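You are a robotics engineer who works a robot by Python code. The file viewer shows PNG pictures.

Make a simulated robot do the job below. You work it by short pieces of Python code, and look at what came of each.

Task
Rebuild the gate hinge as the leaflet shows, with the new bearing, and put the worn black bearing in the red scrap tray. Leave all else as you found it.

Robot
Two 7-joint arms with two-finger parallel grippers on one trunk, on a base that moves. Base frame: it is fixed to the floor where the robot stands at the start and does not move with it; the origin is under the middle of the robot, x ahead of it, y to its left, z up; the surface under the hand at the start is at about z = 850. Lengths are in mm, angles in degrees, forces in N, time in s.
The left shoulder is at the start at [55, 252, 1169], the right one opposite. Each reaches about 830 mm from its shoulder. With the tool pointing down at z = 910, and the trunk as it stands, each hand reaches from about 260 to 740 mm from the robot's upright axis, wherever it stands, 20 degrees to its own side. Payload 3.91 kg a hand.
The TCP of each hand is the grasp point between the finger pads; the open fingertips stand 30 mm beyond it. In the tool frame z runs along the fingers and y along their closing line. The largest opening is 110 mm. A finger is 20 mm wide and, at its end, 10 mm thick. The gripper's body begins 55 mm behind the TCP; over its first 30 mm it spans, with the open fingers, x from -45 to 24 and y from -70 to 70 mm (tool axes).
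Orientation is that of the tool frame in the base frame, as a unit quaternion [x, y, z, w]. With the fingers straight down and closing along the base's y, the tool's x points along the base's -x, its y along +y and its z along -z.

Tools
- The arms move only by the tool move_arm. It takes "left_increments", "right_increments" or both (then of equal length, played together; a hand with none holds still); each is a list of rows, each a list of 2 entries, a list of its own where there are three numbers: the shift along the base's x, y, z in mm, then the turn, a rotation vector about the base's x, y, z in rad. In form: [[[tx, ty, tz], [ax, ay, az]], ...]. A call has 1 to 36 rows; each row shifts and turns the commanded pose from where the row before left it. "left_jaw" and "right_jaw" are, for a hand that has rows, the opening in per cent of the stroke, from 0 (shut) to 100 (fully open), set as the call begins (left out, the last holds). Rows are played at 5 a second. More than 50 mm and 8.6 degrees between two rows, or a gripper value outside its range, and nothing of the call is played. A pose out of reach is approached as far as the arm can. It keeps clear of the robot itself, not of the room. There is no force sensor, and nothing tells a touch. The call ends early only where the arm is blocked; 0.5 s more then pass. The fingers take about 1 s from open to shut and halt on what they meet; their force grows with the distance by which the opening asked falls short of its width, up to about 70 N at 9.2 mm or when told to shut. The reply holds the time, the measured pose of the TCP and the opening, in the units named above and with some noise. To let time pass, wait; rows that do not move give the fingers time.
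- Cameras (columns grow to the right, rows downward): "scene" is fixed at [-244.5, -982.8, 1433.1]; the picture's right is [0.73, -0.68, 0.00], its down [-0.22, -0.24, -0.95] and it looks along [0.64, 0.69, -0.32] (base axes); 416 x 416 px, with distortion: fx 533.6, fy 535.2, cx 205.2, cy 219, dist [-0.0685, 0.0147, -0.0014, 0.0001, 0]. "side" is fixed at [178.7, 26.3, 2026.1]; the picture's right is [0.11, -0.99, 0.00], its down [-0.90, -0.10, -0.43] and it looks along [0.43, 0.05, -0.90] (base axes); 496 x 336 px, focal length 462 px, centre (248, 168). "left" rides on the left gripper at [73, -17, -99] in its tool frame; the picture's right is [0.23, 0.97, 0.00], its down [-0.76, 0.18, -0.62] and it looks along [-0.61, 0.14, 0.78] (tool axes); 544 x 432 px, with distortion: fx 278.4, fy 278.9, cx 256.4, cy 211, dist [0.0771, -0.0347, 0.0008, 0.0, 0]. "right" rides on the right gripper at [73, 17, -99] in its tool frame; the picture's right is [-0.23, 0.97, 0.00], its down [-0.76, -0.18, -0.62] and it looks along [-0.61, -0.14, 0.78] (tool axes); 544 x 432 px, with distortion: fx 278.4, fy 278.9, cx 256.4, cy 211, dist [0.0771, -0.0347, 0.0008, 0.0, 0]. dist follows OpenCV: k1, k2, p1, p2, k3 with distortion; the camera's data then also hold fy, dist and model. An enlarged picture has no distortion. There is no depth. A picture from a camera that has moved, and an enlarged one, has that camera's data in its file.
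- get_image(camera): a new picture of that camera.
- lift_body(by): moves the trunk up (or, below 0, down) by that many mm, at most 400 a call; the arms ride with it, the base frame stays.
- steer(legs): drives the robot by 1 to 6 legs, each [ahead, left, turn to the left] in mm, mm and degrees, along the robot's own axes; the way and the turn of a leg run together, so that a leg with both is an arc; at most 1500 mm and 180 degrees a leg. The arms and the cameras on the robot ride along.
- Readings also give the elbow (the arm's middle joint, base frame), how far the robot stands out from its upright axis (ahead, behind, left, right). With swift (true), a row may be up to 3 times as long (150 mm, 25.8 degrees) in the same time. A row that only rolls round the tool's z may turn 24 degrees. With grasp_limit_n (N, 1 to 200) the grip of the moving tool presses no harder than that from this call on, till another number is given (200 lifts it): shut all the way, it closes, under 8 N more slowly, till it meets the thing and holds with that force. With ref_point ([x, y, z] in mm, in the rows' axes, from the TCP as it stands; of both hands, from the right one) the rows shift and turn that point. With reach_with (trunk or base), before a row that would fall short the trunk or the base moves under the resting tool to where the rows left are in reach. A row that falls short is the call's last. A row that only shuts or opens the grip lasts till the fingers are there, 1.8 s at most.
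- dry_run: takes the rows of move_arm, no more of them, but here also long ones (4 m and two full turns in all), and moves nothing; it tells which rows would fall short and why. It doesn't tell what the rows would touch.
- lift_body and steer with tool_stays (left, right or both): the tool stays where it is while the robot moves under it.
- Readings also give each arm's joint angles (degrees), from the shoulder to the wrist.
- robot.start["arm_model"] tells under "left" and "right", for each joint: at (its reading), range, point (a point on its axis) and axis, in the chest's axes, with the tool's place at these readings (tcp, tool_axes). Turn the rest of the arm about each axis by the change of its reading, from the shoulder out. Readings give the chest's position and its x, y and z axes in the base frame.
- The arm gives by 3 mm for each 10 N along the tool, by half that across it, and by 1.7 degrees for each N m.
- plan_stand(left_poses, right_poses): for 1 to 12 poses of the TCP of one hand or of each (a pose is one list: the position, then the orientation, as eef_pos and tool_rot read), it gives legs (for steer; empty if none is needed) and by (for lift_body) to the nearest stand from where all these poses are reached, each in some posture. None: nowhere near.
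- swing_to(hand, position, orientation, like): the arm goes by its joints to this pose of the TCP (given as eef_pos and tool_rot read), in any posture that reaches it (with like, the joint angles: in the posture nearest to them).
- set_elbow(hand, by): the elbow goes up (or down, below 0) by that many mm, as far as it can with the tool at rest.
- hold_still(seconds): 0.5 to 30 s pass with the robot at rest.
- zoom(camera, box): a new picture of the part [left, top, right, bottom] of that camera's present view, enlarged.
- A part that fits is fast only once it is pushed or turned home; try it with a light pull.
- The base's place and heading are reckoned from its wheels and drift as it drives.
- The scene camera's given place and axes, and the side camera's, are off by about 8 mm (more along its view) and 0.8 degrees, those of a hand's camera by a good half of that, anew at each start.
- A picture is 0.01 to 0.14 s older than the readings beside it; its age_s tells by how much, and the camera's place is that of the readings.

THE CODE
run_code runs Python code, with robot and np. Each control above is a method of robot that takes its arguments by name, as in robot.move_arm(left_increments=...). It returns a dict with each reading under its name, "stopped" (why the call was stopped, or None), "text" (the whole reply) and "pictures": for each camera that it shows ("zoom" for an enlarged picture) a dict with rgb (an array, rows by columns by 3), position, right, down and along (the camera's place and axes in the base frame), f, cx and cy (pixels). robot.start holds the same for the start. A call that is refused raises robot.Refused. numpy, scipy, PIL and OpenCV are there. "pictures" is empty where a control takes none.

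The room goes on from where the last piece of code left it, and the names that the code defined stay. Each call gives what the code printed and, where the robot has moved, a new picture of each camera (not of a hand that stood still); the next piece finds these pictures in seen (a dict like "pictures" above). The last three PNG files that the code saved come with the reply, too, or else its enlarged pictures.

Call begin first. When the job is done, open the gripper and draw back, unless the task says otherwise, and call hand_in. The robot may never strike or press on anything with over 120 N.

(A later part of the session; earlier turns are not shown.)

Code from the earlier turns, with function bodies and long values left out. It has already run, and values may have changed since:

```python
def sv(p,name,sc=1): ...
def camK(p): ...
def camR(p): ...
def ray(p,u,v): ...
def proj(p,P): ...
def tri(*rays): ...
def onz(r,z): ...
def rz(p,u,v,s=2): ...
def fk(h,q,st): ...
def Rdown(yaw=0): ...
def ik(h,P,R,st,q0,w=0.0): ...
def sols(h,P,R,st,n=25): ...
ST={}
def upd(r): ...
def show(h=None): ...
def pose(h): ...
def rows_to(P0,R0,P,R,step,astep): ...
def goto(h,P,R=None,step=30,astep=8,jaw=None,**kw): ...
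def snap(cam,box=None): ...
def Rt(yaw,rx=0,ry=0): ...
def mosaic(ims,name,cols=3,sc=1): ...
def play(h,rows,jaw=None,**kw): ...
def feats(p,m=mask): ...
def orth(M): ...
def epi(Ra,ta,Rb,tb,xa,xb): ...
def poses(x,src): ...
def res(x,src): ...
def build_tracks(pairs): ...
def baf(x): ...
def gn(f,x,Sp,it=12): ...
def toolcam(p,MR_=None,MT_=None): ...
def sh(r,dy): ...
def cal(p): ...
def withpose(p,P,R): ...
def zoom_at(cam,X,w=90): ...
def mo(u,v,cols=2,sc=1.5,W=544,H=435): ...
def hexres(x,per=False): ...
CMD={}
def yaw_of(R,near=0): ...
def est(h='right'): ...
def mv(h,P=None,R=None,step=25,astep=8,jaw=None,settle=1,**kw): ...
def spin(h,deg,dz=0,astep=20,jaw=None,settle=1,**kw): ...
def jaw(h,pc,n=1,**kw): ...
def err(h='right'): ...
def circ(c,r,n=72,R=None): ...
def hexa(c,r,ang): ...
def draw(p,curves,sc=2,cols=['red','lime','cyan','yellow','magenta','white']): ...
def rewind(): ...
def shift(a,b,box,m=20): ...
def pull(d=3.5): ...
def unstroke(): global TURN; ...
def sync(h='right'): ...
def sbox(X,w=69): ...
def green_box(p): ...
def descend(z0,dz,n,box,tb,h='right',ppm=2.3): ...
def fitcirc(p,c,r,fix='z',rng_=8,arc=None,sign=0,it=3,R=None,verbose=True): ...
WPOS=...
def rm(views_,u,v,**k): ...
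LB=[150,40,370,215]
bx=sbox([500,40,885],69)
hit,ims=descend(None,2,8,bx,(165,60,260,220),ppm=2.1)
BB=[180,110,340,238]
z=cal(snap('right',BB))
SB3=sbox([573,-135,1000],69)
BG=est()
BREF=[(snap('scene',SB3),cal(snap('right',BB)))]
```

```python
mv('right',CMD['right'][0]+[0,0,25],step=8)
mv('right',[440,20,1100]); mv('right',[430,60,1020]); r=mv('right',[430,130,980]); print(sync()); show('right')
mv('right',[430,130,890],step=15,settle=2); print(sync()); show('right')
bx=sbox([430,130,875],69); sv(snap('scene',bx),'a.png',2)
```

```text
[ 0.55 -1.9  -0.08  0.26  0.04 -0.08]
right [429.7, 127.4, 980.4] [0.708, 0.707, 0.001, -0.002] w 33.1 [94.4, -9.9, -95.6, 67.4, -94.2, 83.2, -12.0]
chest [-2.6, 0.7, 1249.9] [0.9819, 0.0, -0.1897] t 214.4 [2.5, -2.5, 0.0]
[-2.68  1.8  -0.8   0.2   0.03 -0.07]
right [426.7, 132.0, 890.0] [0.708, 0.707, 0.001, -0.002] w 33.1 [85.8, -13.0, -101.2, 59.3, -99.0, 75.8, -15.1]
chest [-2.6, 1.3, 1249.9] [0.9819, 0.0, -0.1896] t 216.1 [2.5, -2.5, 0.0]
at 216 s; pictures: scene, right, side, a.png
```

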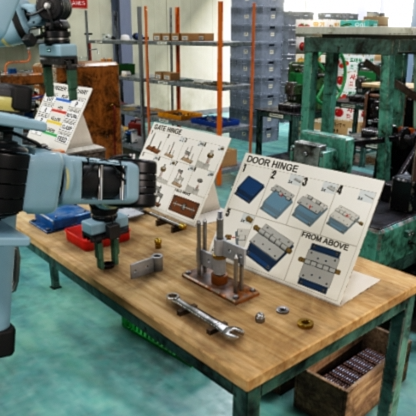

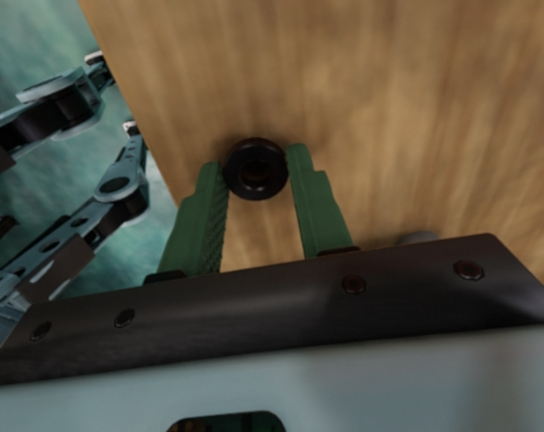

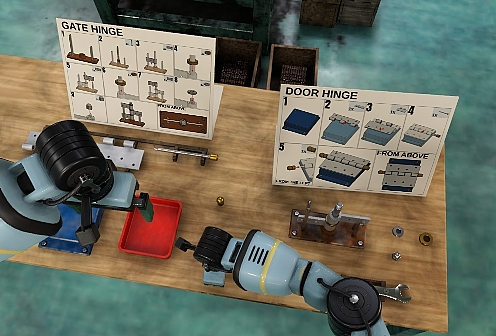

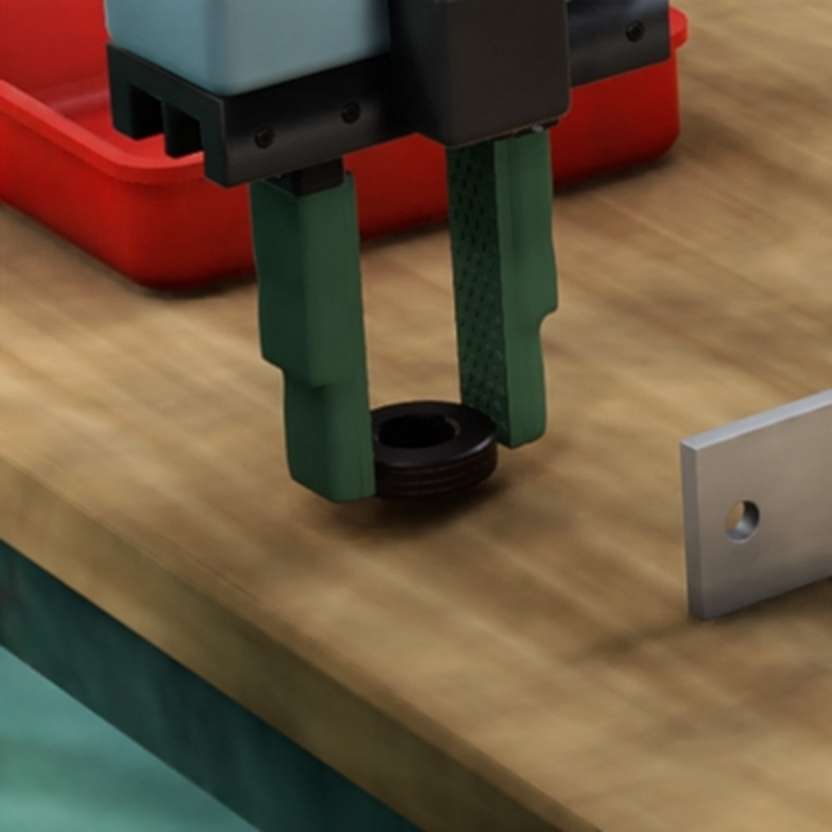

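```python
hit,ims=descend(None,2,8,bx,(105,50,180,200),ppm=2.1)
if hit:
    mv('right',CMD['right'][0]+[0,0,1.0]); BPOS=est()[0]; print(BPOS)
    jaw('right',46,2); bpark=cal(snap('right',BB))
    mv('right',CMD['right'][0]+[0,0,90],step=20)
    mv('right',[430,60,1030]); mv('right',[440,-20,1120]); mv('right',[560,-385,1120],Rt(-30),step=35); 
    mv('right',[576,-392.5,960],step=30); print(sync())
    mv('right',[576,-392.5,900],step=15,settle=2); print(sync()); show('right')
    z=cal(snap('right',[180,80,340,208])); sv(draw(z,[circ([576,-392.3,858.5],17)]),'a.png')
```

```text
cmd 887.2 px [0.54 1.99] 0.992 est z 887.7 [ 1.36 -0.27] [ 0.25  0.03 -0.07] 33.1
cmd 885.2 px [2.05 3.22] 0.982 est z 885.8 [ 1.65 -1.01] [ 0.19 -0.   -0.09] 33.1
cmd 883.2 px [0.21 3.34] 0.982 est z 883.5 [ 1.2  -0.86] [ 0.25  0.07 -0.09] 33.1
cmd 881.2 px [0.22 1.72] 0.995 est z 882.4 [ 1.31 -1.64] [ 0.18  0.02 -0.08] 33.1
cmd 879.2 px [-0.15  0.15] 0.999 est z 882.3 [ 1.28 -1.57] [ 0.12 -0.03 -0.08] 33.1
[428.4  130.58 882.34]
[ 2.64 -1.19 -0.55  0.09  0.01  0.01]
[-2.04  0.34 -0.36  0.05  0.08 -0.06]
right [574.0, -391.8, 900.0] [0.259, 0.966, 0.0, -0.001] w 51.1 [85.4, 39.8, -90.6, 54.5, -93.6, 74.6, -134.8]
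chest [-3.2, 1.1, 1249.5] [0.9822, 0.0, -0.1878] t 231.0 [2.5, -2.5, 0.0]
at 231 s; pictures: scene, right, side, a.png
```

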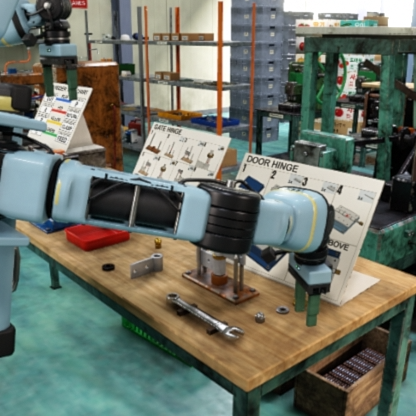

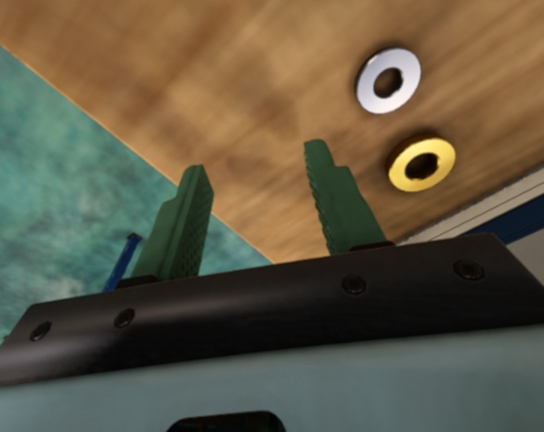

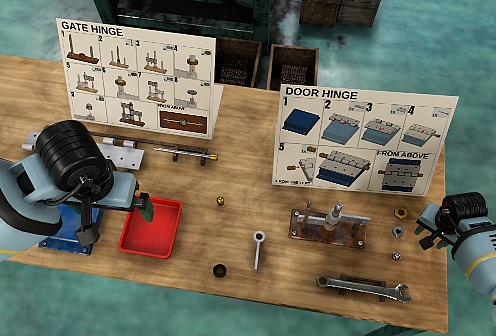

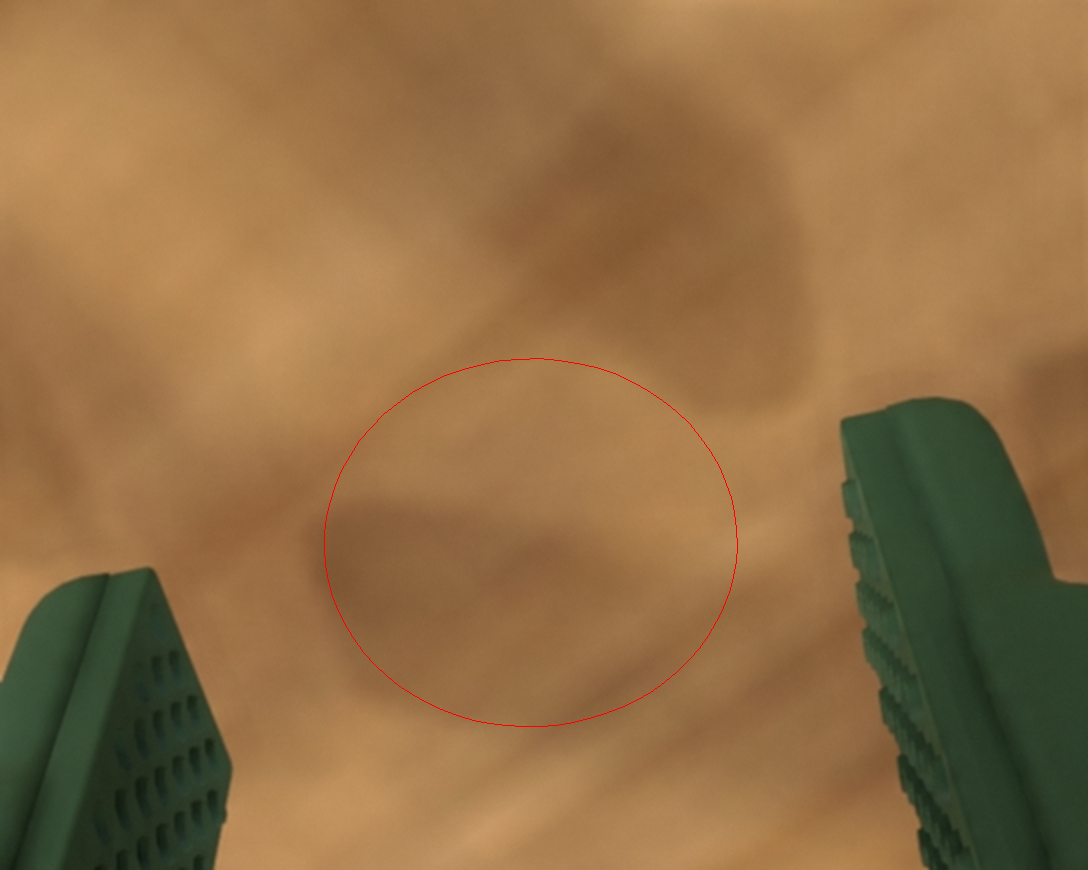

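```python
p=cal(snap('right')); X=onz(ray(p,422,165),859); print(X,'washer',onz(ray(p,388,81),857),WPOS)
z1=zoom_at('right',X,110); upd(robot.hold_still(seconds=2)); z2=zoom_at('right',X,110)
c1,_=fitcirc(z1,X,16.5,rng_=10); c2,_=fitcirc(z2,X,16.5,rng_=10)
sv(draw(z2,[circ(c2,_)]),'a.png')
sv(snap('side',[270,170,460,310]),'b.png',2)
```

```text
[ 639.96 -327.01  859.  ] washer [ 587.25 -320.14  857.  ] [ 588.19 -321.65  881.21]
circle [ 641.19 -327.57  859.  ] 16.29 res 0.16
circle [ 640.72 -327.65  859.  ] 16.77 res 0.24
at 233 s; pictures: scene, side, a.png, b.png
```

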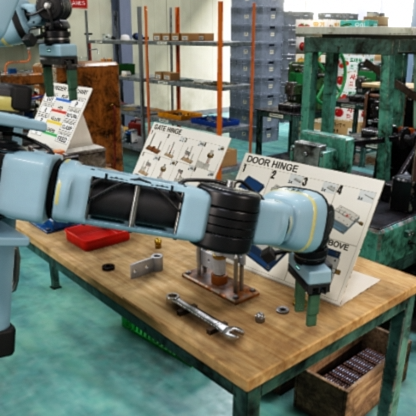

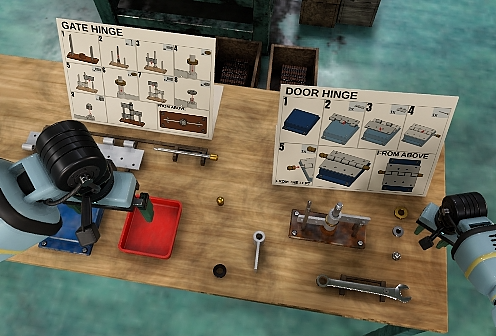

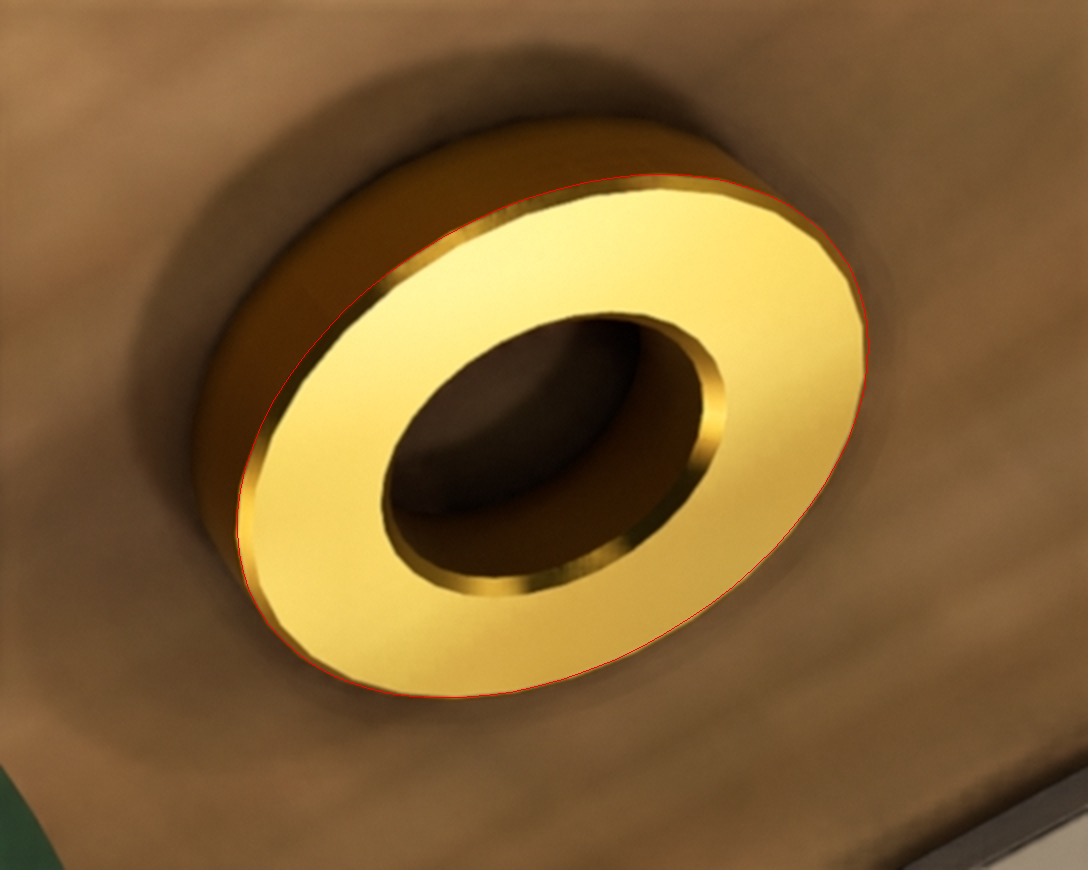

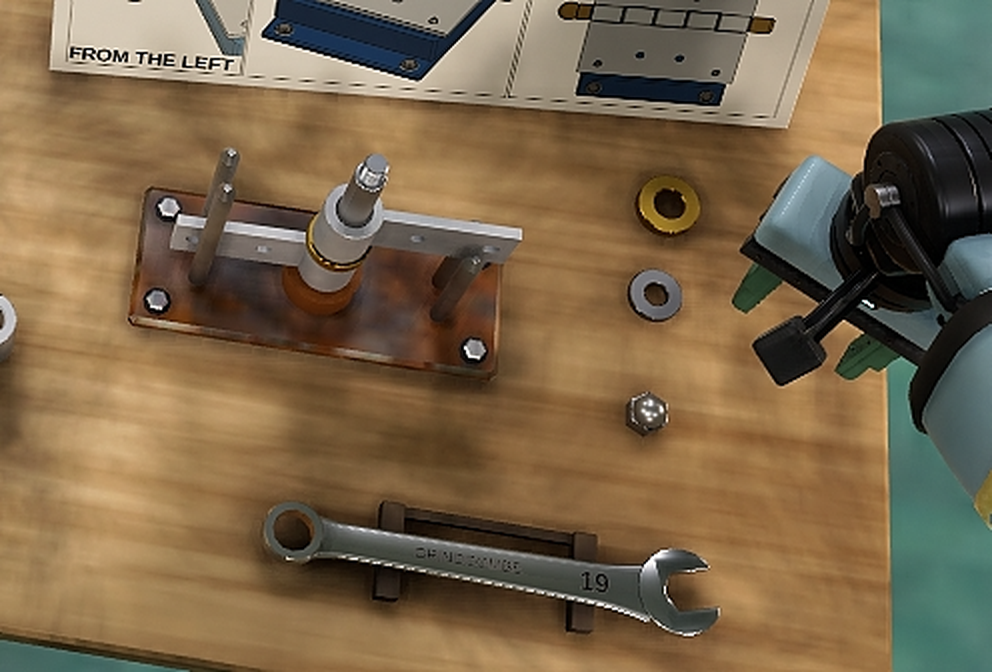

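```python
mv('right',[576,-380,1030],step=30)
r=upd(robot.lift_body(by=-60)); show()
CMD['right']=[est()[0],Rt(-30)]; print(err())
P0,R0=CMD['right']
print(robot.dry_run(right_increments=rows_to(P0,R0,[641,-327.6,930],Rt(-10),40,8)+[[[0,0,-48],[0,0,0]]])['text'])
```

```text
left [415.2, 284.9, 1247.1] [0.0, 1.0, -0.001, 0.002] w 110.3 [141.7, 53.0, -82.2, 102.8, -63.8, 115.2, -123.0]
right [577.1, -380.8, 973.2] [0.259, 0.966, 0.001, 0.001] w 51.1 [100.0, 49.1, -72.6, 76.1, -99.7, 95.7, -124.7]
chest [32.8, 0.5, 1187.7] [0.9257, 0.0, -0.3784] t 235.8 [2.5, -2.5, 0.0]
[ 0.    0.    0.    0.09 -0.1  -0.04]
every row is in reach
at 236 s; pictures: scene, right, left, side
```

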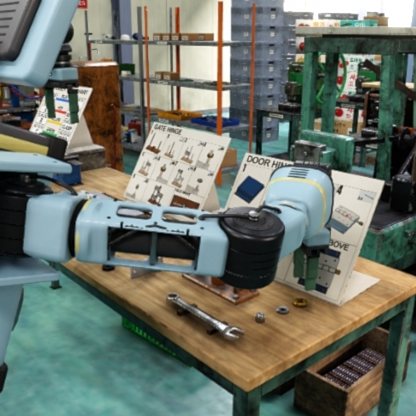

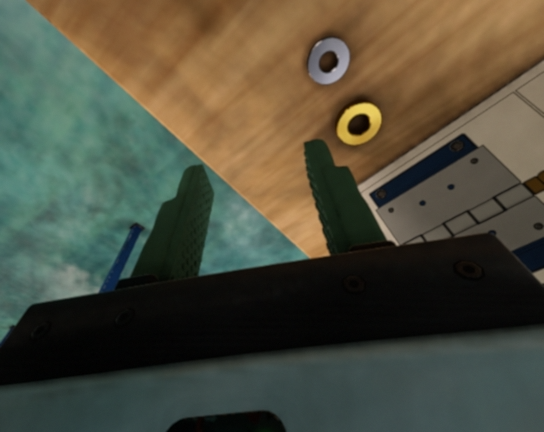

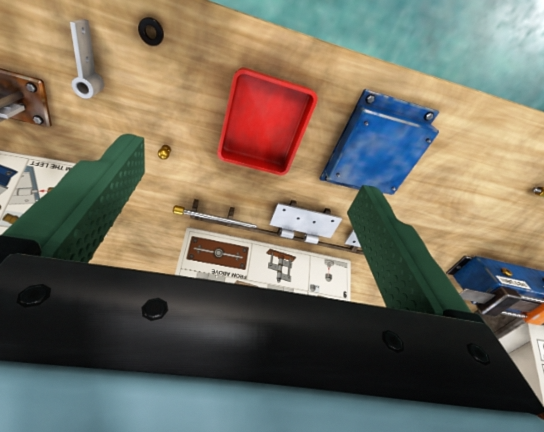

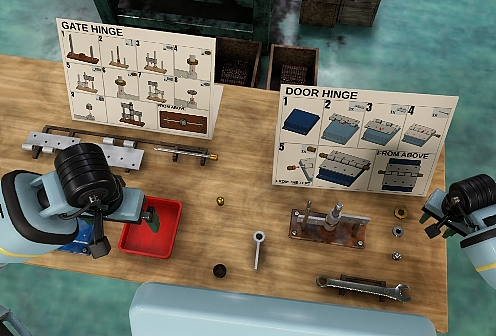

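```python
mv('right',[641,-327.6,940],Rt(-10),step=20); print(sync()); 
mv('right',[641,-327.6,900],step=12,settle=2); print(sync()); show('right'); print(ST['right_elbow'])
z=cal(snap('right',[180,80,340,208])); c,r_=fitcirc(z,[641,-327.6,859],16.5,rng_=14); print(z['P'])
sv(draw(z,[circ(c,r_)]),'a.png')
bx=sbox([641,-327.6,870],69); sv(snap('scene',bx),'b.png',2)
```

```text
[ 1.27 -0.66 -0.91 -0.11  0.13 -0.1 ]
[-1.36  1.58  0.17 -0.12  0.11 -0.13]
right [639.6, -326.3, 901.0] [0.088, 0.996, -0.001, -0.001] w 51.1 [97.8, 32.0, -76.4, 53.3, -103.3, 87.4, -149.8]
chest [32.9, 0.7, 1186.5] [0.9255, 0.0, -0.3789] t 238.7 [2.5, -2.5, 0.0]
[342.8, -402.2, 1110.7]
circle [ 641.2  -328.33  859.  ] 16.66 res 0.29
[ 639.64 -326.02  900.17]
at 239 s; pictures: scene, right, side, a.png, b.png
```

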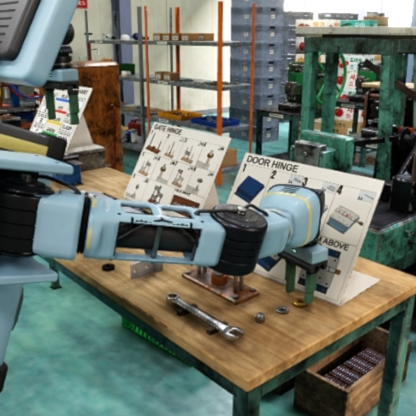

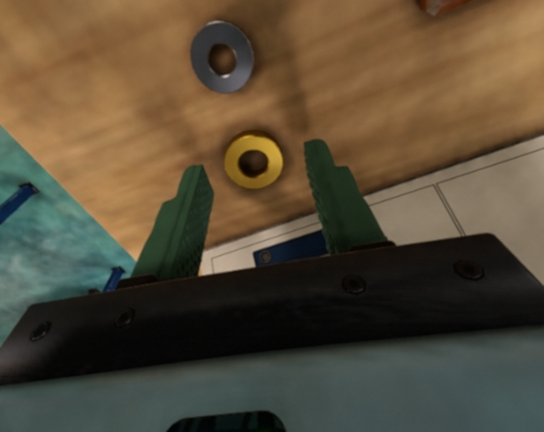

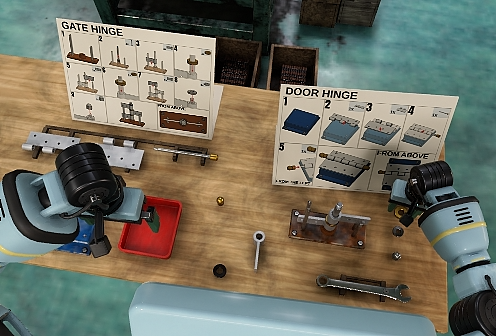

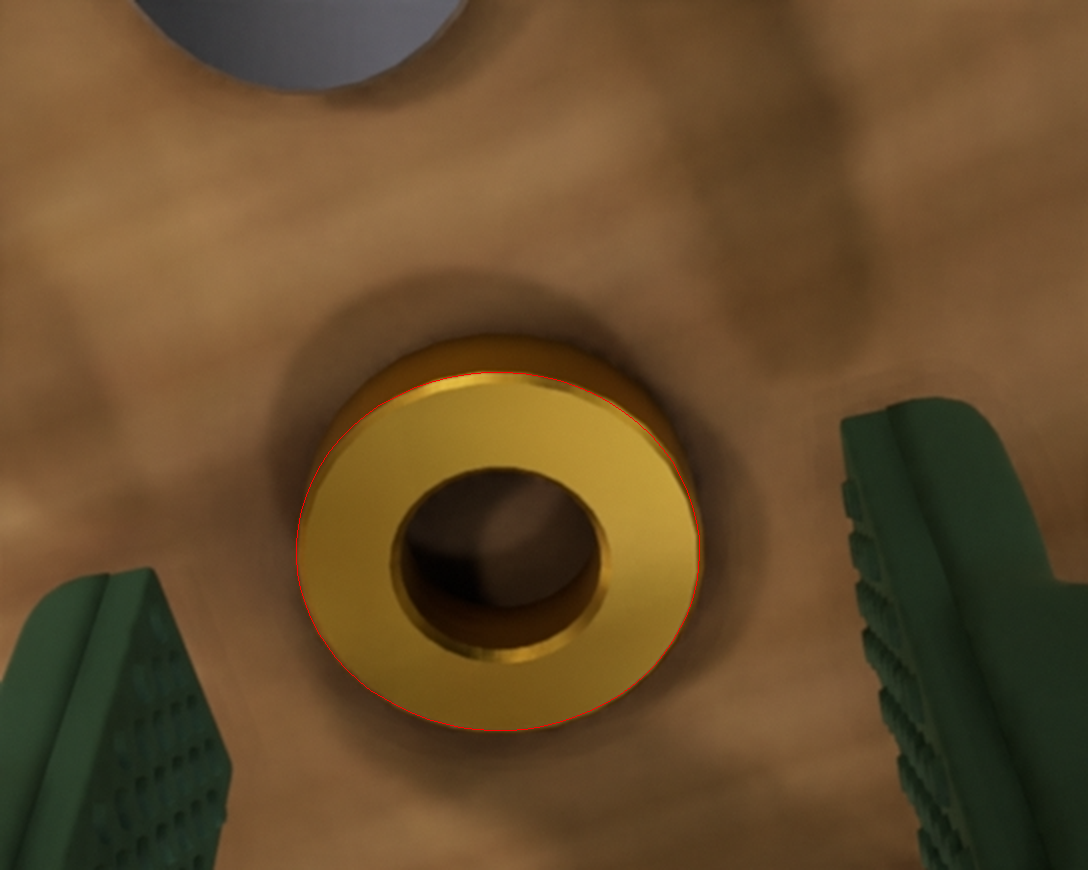

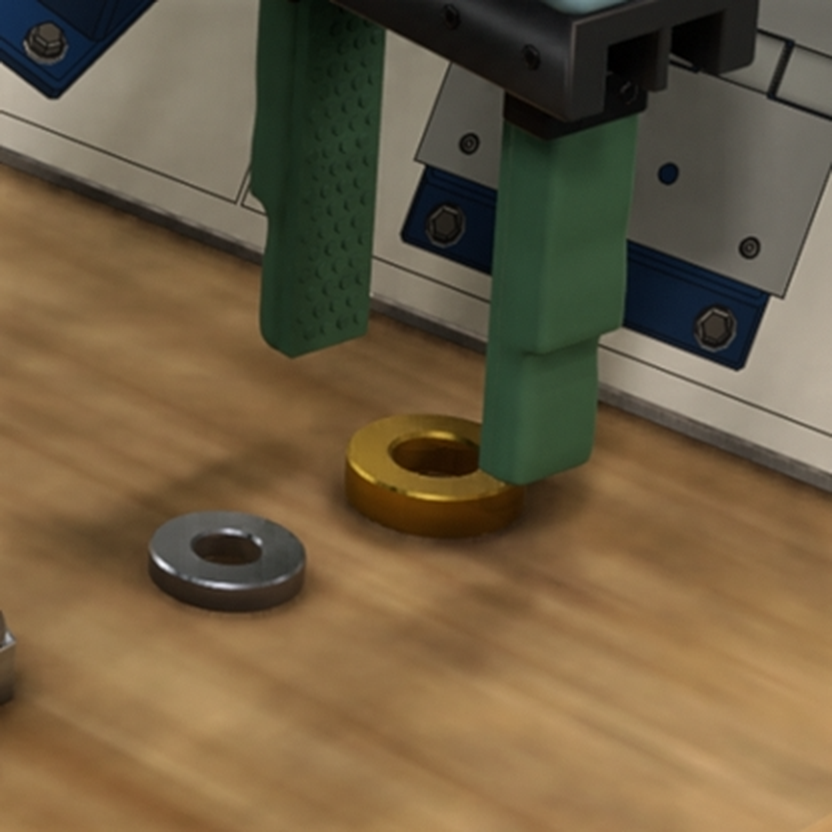

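```python
mv('right',[641.2,-328.3,886],step=6,settle=2); print(err())
mv('right',[641.2,-328.3,882.2],step=2,settle=2); print(err())
z=cal(snap('right',BB)); 
cb,rb=fitcirc(toolcam(z),[0,0,23.5],16.6,rng_=14)
cb0,rb0=fitcirc(toolcam(BREF[-1][1]),[0,0,23.5],16.6,rng_=10)
sv(draw(toolcam(z),[circ(cb,rb),circ(cb0,rb0)]),'a.png'); sv(snap('scene',bx),'b.png',2)
```

```text
[-0.07 -0.45 -1.2  -0.12  0.1  -0.16]
[-0.6  -1.54  0.02 -0.05  0.13 -0.22]
circle [-0.54  0.83 23.5 ] 16.81 res 0.4
circle [ 1.12  0.2  23.5 ] 16.7 res 0.1
at 241 s; pictures: scene, right, side, a.png, b.png
```

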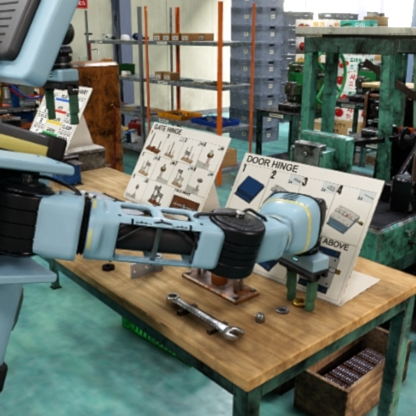

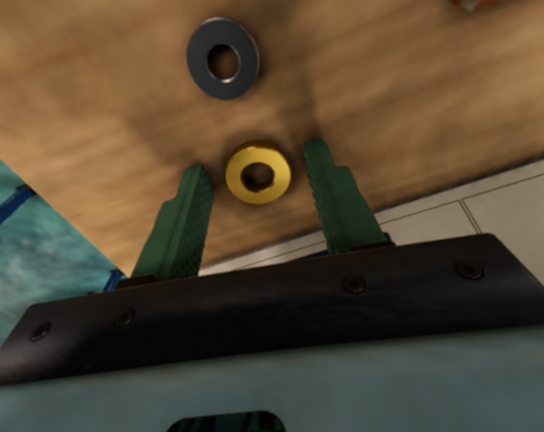

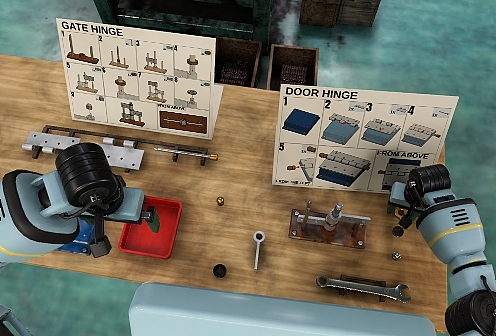

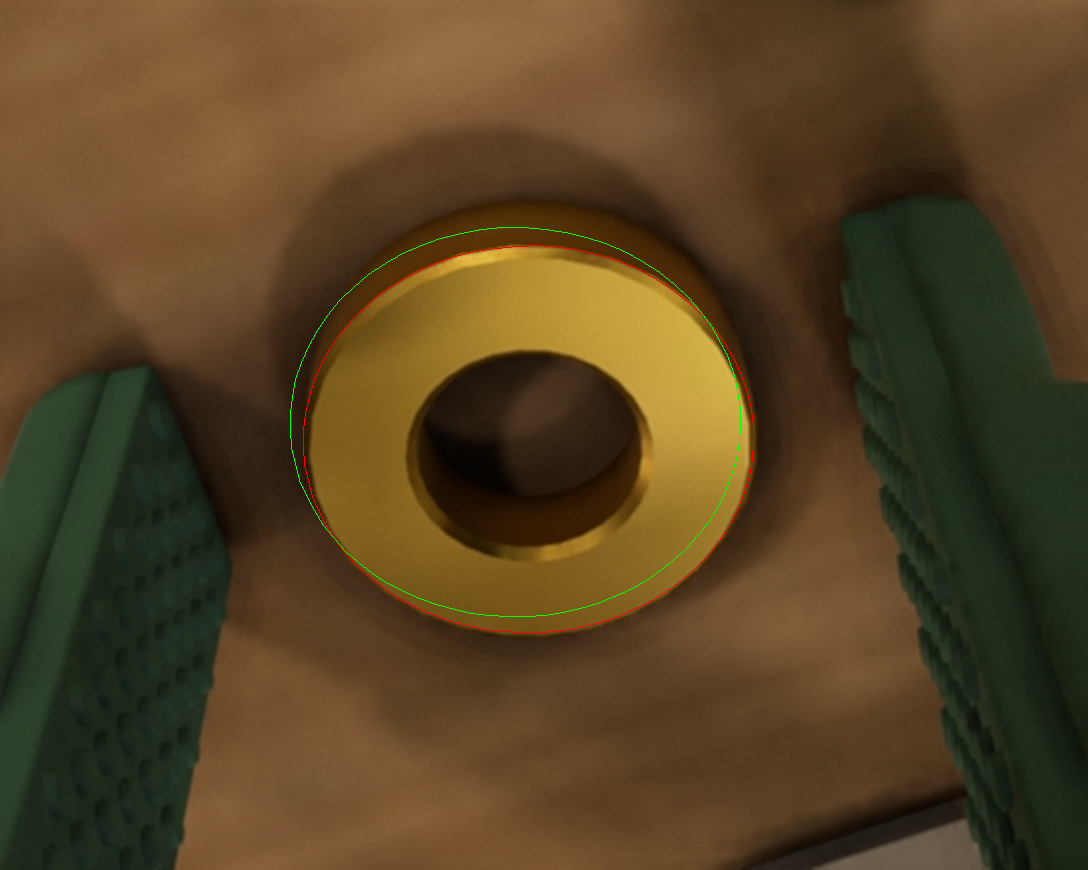

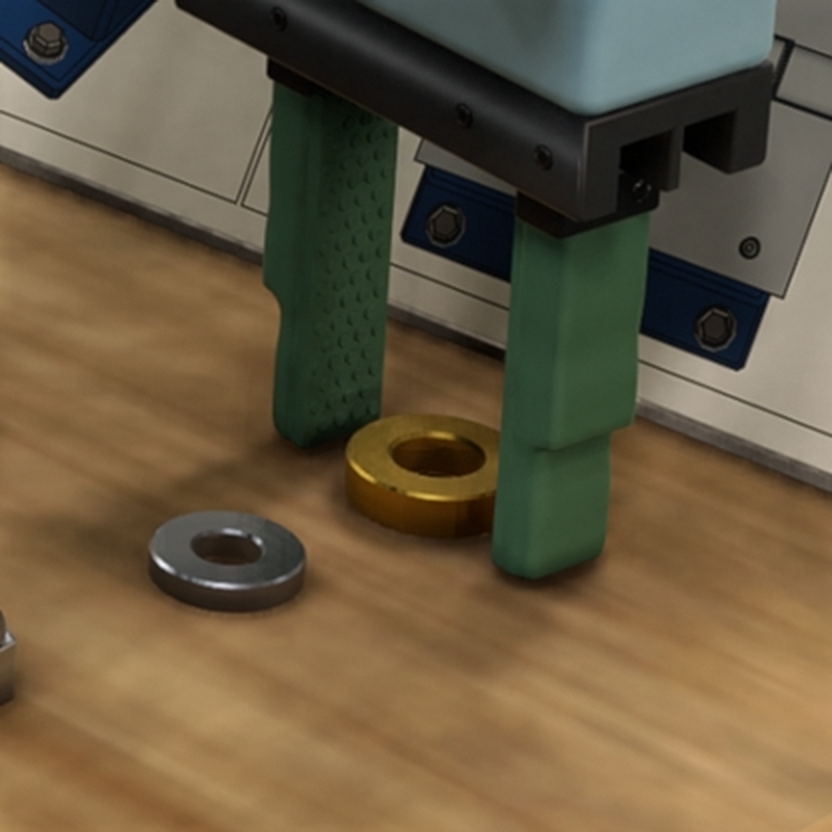

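```python
mv('right',CMD['right'][0]+[0.3,0.7,0],settle=1)
jaw('right',0,2,grasp_limit_n=30); print(ST['right_width'],est()[0])
mv('right',CMD['right'][0]+[0,0,30],step=8); print(ST['right_width'])
z=cal(snap('right',BB)); cb,rb=fitcirc(toolcam(z),[0,0,23.5],16.6,rng_=14)
mv('right',[600,-330,1040],Rt(-30),step=25)
r=upd(robot.lift_body(by=60)); show()
CMD['right']=[est()[0],Rt(-30)]; print(err())
mv('right',[590,-300,1105]); mv('right',[573.3,-134.8,1105],Rt(-90)); print(sync())
mv('right',[573.3,-134.8,1085],step=8,settle=2); print(sync()); 
mv('right',[573.3,-134.8,1076],step=4,settle=2); print(err()); show('right')
z=cal(snap('right',BB)); cb,rb=fitcirc(toolcam(z),[0,0,23.5],16.6,rng_=14); s_=snap('scene',SB3)
mosaic([BREF[-1][1],z],'a.png',2,1.5); mosaic([BREF[-1][0]['rgb'][20:200,120:320],s_['rgb'][20:200,120:320]],'b.png',2,4)
```

```text
30.7 [ 641.57 -326.97  881.3 ]
30.7
circle [-0.21  0.03 23.5 ] 16.8 res 0.3
left [418.1, 286.4, 1303.6] [0.001, 1.0, 0.002, -0.001] w 110.3 [126.8, 49.6, -81.8, 96.2, -68.7, 115.3, -127.4]
right [602.5, -331.4, 1096.3] [0.26, 0.966, -0.003, -0.004] w 30.7 [98.4, 34.1, -75.6, 56.6, -98.9, 99.9, -128.3]
chest [-2.6, 0.8, 1250.0] [0.9814, -0.0001, -0.1917] t 247.2 [2.6, -2.5, 0.0]
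[ 0.    0.    0.   -0.1   0.48 -0.14]
[-3.45 -0.71  4.11  0.32 -0.19 -0.08]
[ 3.94  1.29 -2.56  0.33 -0.23 -0.09]
[-1.68 -1.11  0.64  0.26 -0.17 -0.12]
right [572.5, -136.5, 1076.4] [0.708, 0.706, 0.003, -0.001] w 30.7 [94.8, 19.4, -74.8, 67.2, -100.5, 99.4, -43.9]
chest [-3.8, -0.2, 1249.2] [0.9819, 0.0, -0.1894] t 252.7 [2.5, -2.5, 0.0]
circle [-0.81 -0.05 23.5 ] 16.42 res 0.28
at 253 s; pictures: scene, right, left, side, a.png, b.png
```

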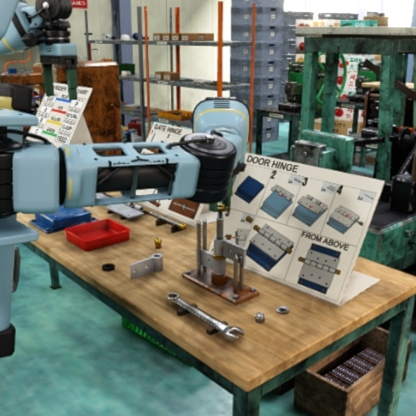

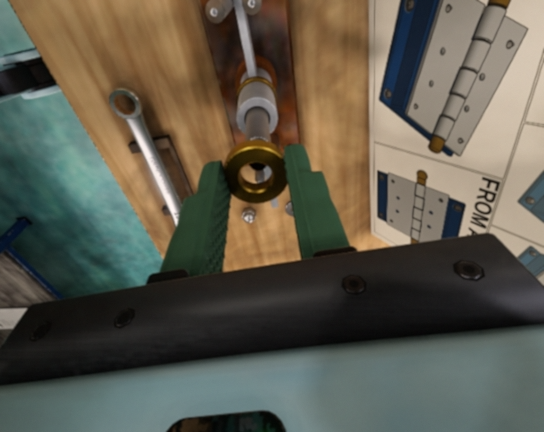

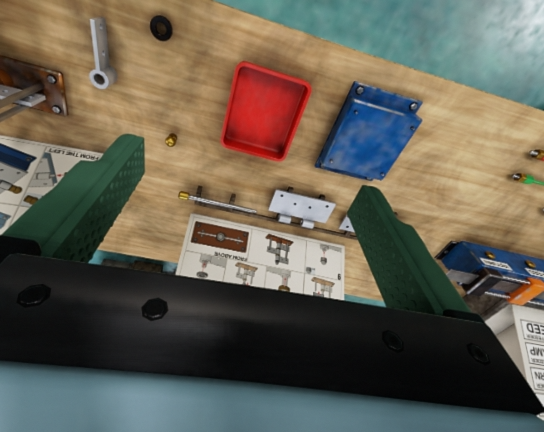

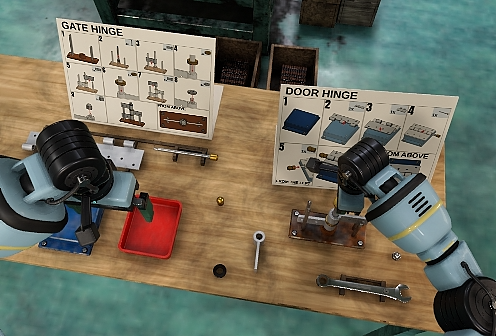

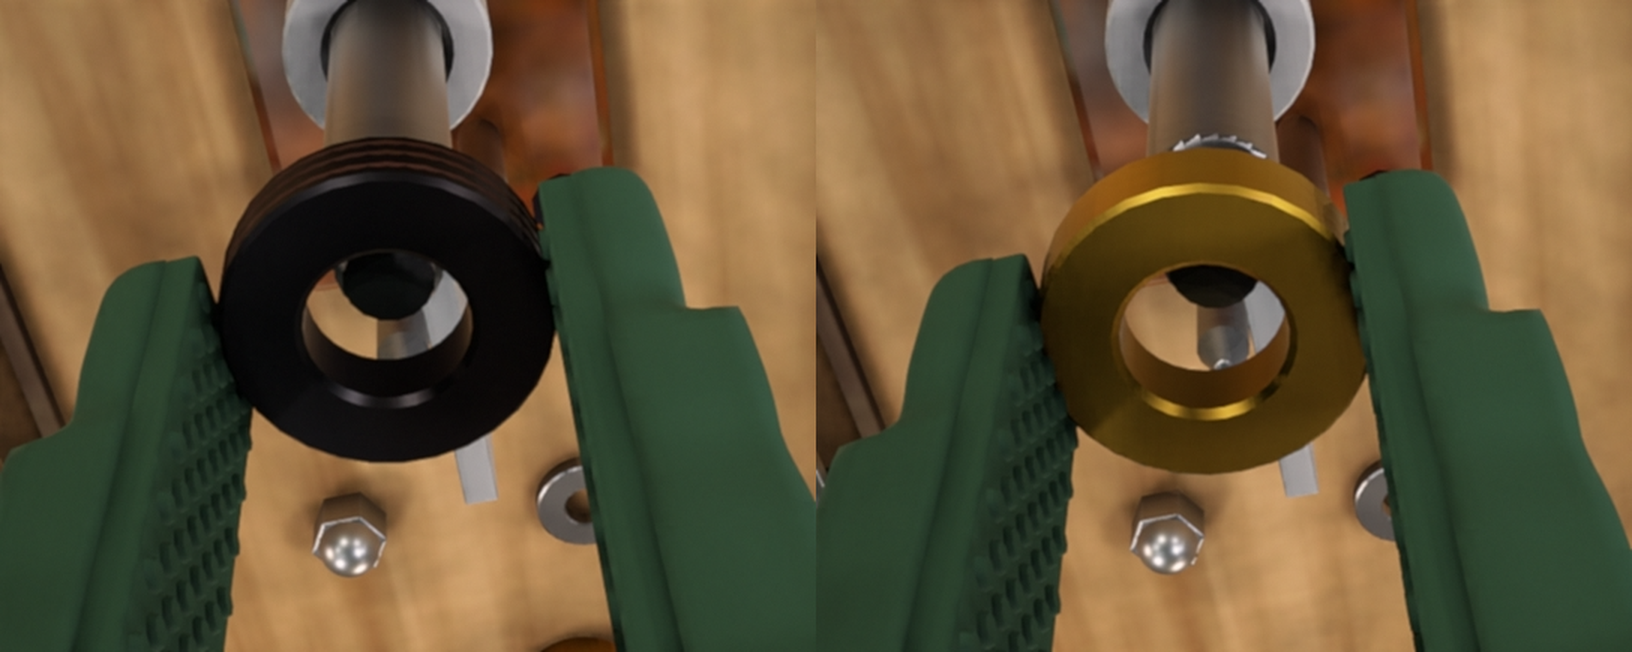

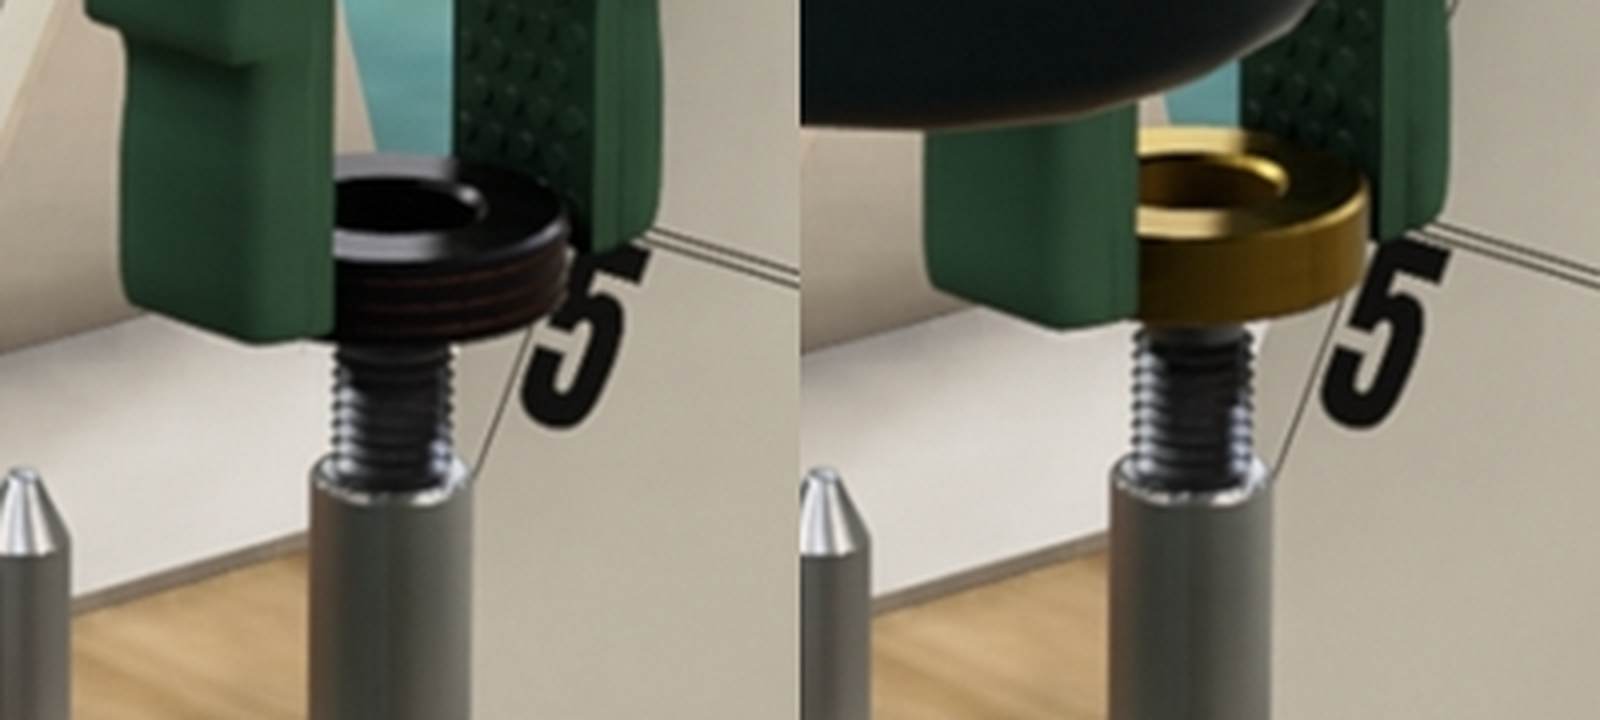

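```python
mv('right',CMD['right'][0]+[0,0,20],step=8)
print(ST['right_elbow']); r=upd(robot.set_elbow(hand='right',by=70)); show('right'); print(ST['right_elbow'],err())
sync()
mv('right',[573.3,-134.8,1085],step=4,settle=2); print(err())
mv('right',[573.3,-134.8,1075],step=3,settle=2); print(err()); show('right')
z=cal(snap('right',BB)); s_=snap('scene',SB3)
mosaic([BREF[-1][1],z],'a.png',2,1.5); mosaic([BREF[-1][0]['rgb'][20:200,120:320],s_['rgb'][20:200,120:320]],'b.png',2,4)
```

```text
[339.9, -336.9, 1229.7]
right [571.2, -135.6, 1096.6] [0.708, 0.706, 0.002, -0.001] w 30.7 [110.7, 19.6, -100.9, 66.5, -78.3, 86.6, -44.2]
chest [-3.2, -0.5, 1251.0] [0.9824, 0.0, -0.1867] t 255.2 [2.5, -2.5, 0.0]
[335.8, -338.9, 1298.8] [-2.15 -0.66  0.76  0.23 -0.05 -0.09]
[ 0.99 -0.82 -0.56  0.19 -0.09 -0.12]
[ 1.25  0.94  0.33  0.28 -0.1  -0.13]
right [574.4, -134.1, 1075.8] [0.708, 0.706, 0.002, -0.001] w 30.7 [108.7, 19.2, -101.4, 65.7, -79.4, 84.9, -44.6]
chest [-3.4, -0.4, 1251.0] [0.9824, 0.0, -0.1865] t 257.5 [2.5, -2.5, 0.0]
at 258 s; pictures: scene, side, a.png, b.png
```

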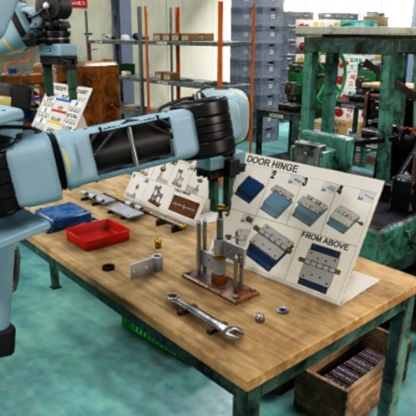

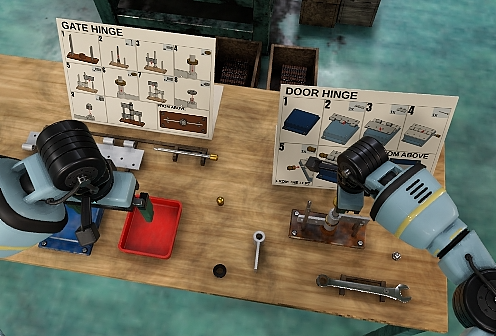

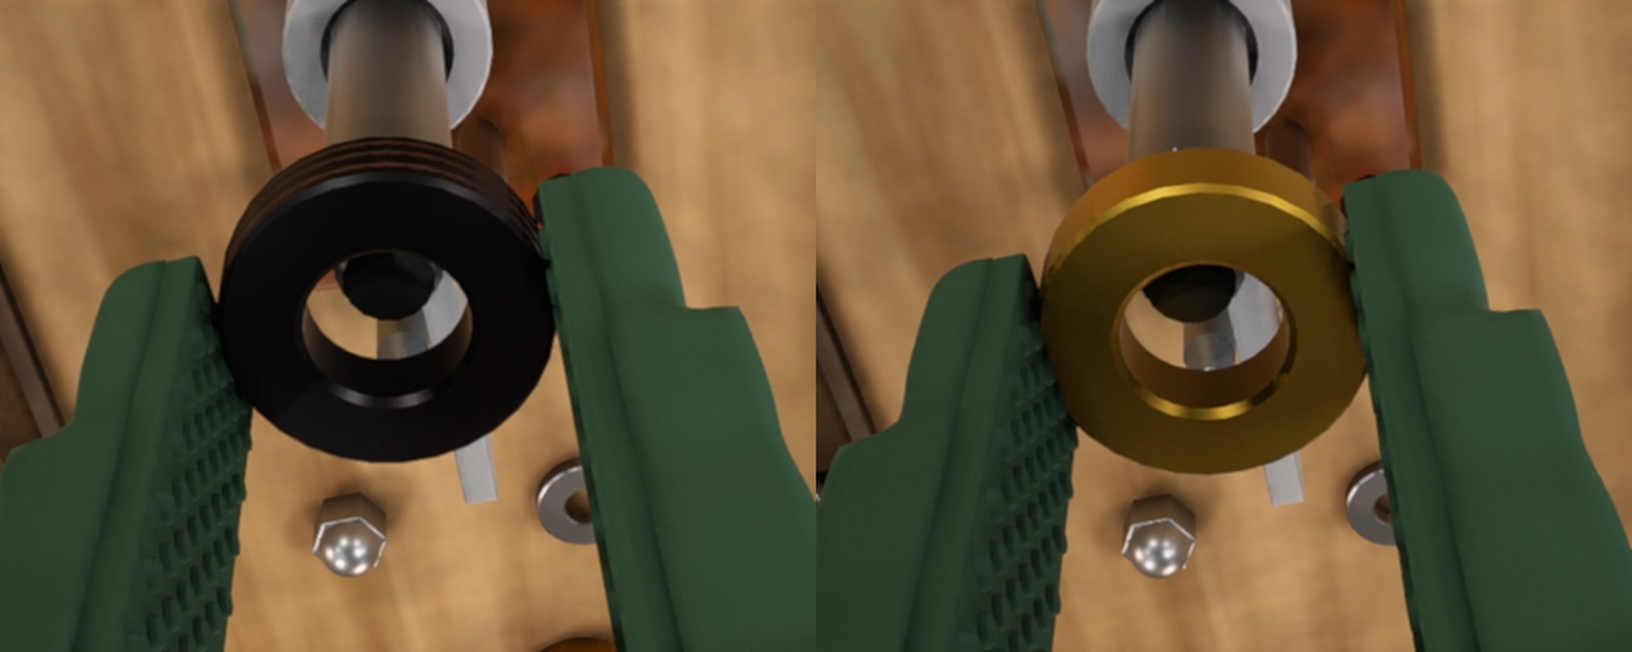

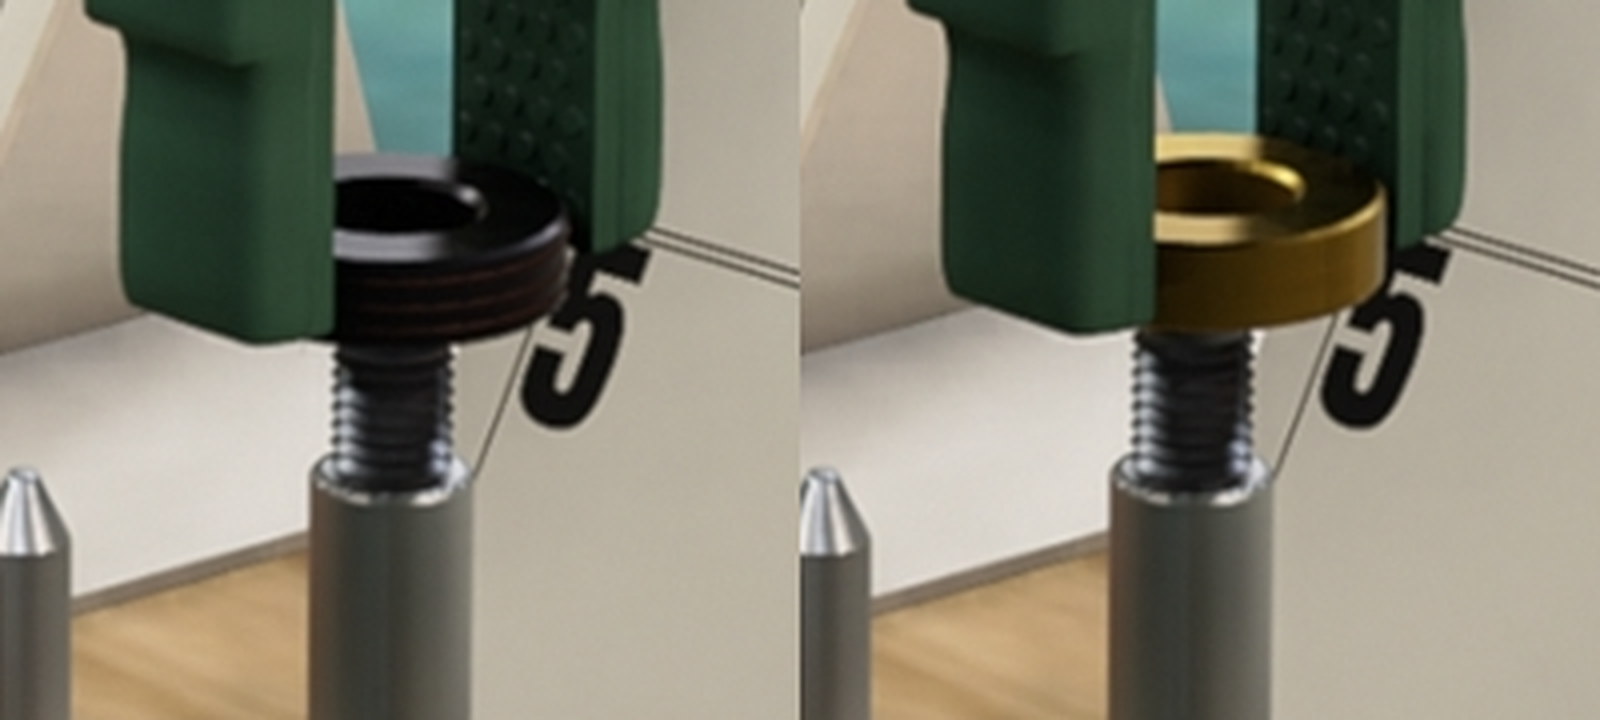

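```python
mv('right',CMD['right'][0]+[-1.6,1.0,0],settle=2)
mv('right',CMD['right'][0]+[0,0,-13],step=2.5,settle=2); print(err(),ST['right_width'])
z=cal(snap('right',BB)); s_=snap('scene',SB3)
mosaic([BREF[-2][1],z],'a.png',2,1.5); mosaic([BREF[-2][0]['rgb'][40:220,120:320],s_['rgb'][40:220,120:320]],'b.png',2,4)
```

```text
[ 2.2   0.04 -0.01  0.23 -0.09 -0.07] 30.7
at 260 s; pictures: scene, right, side, a.png, b.png
```

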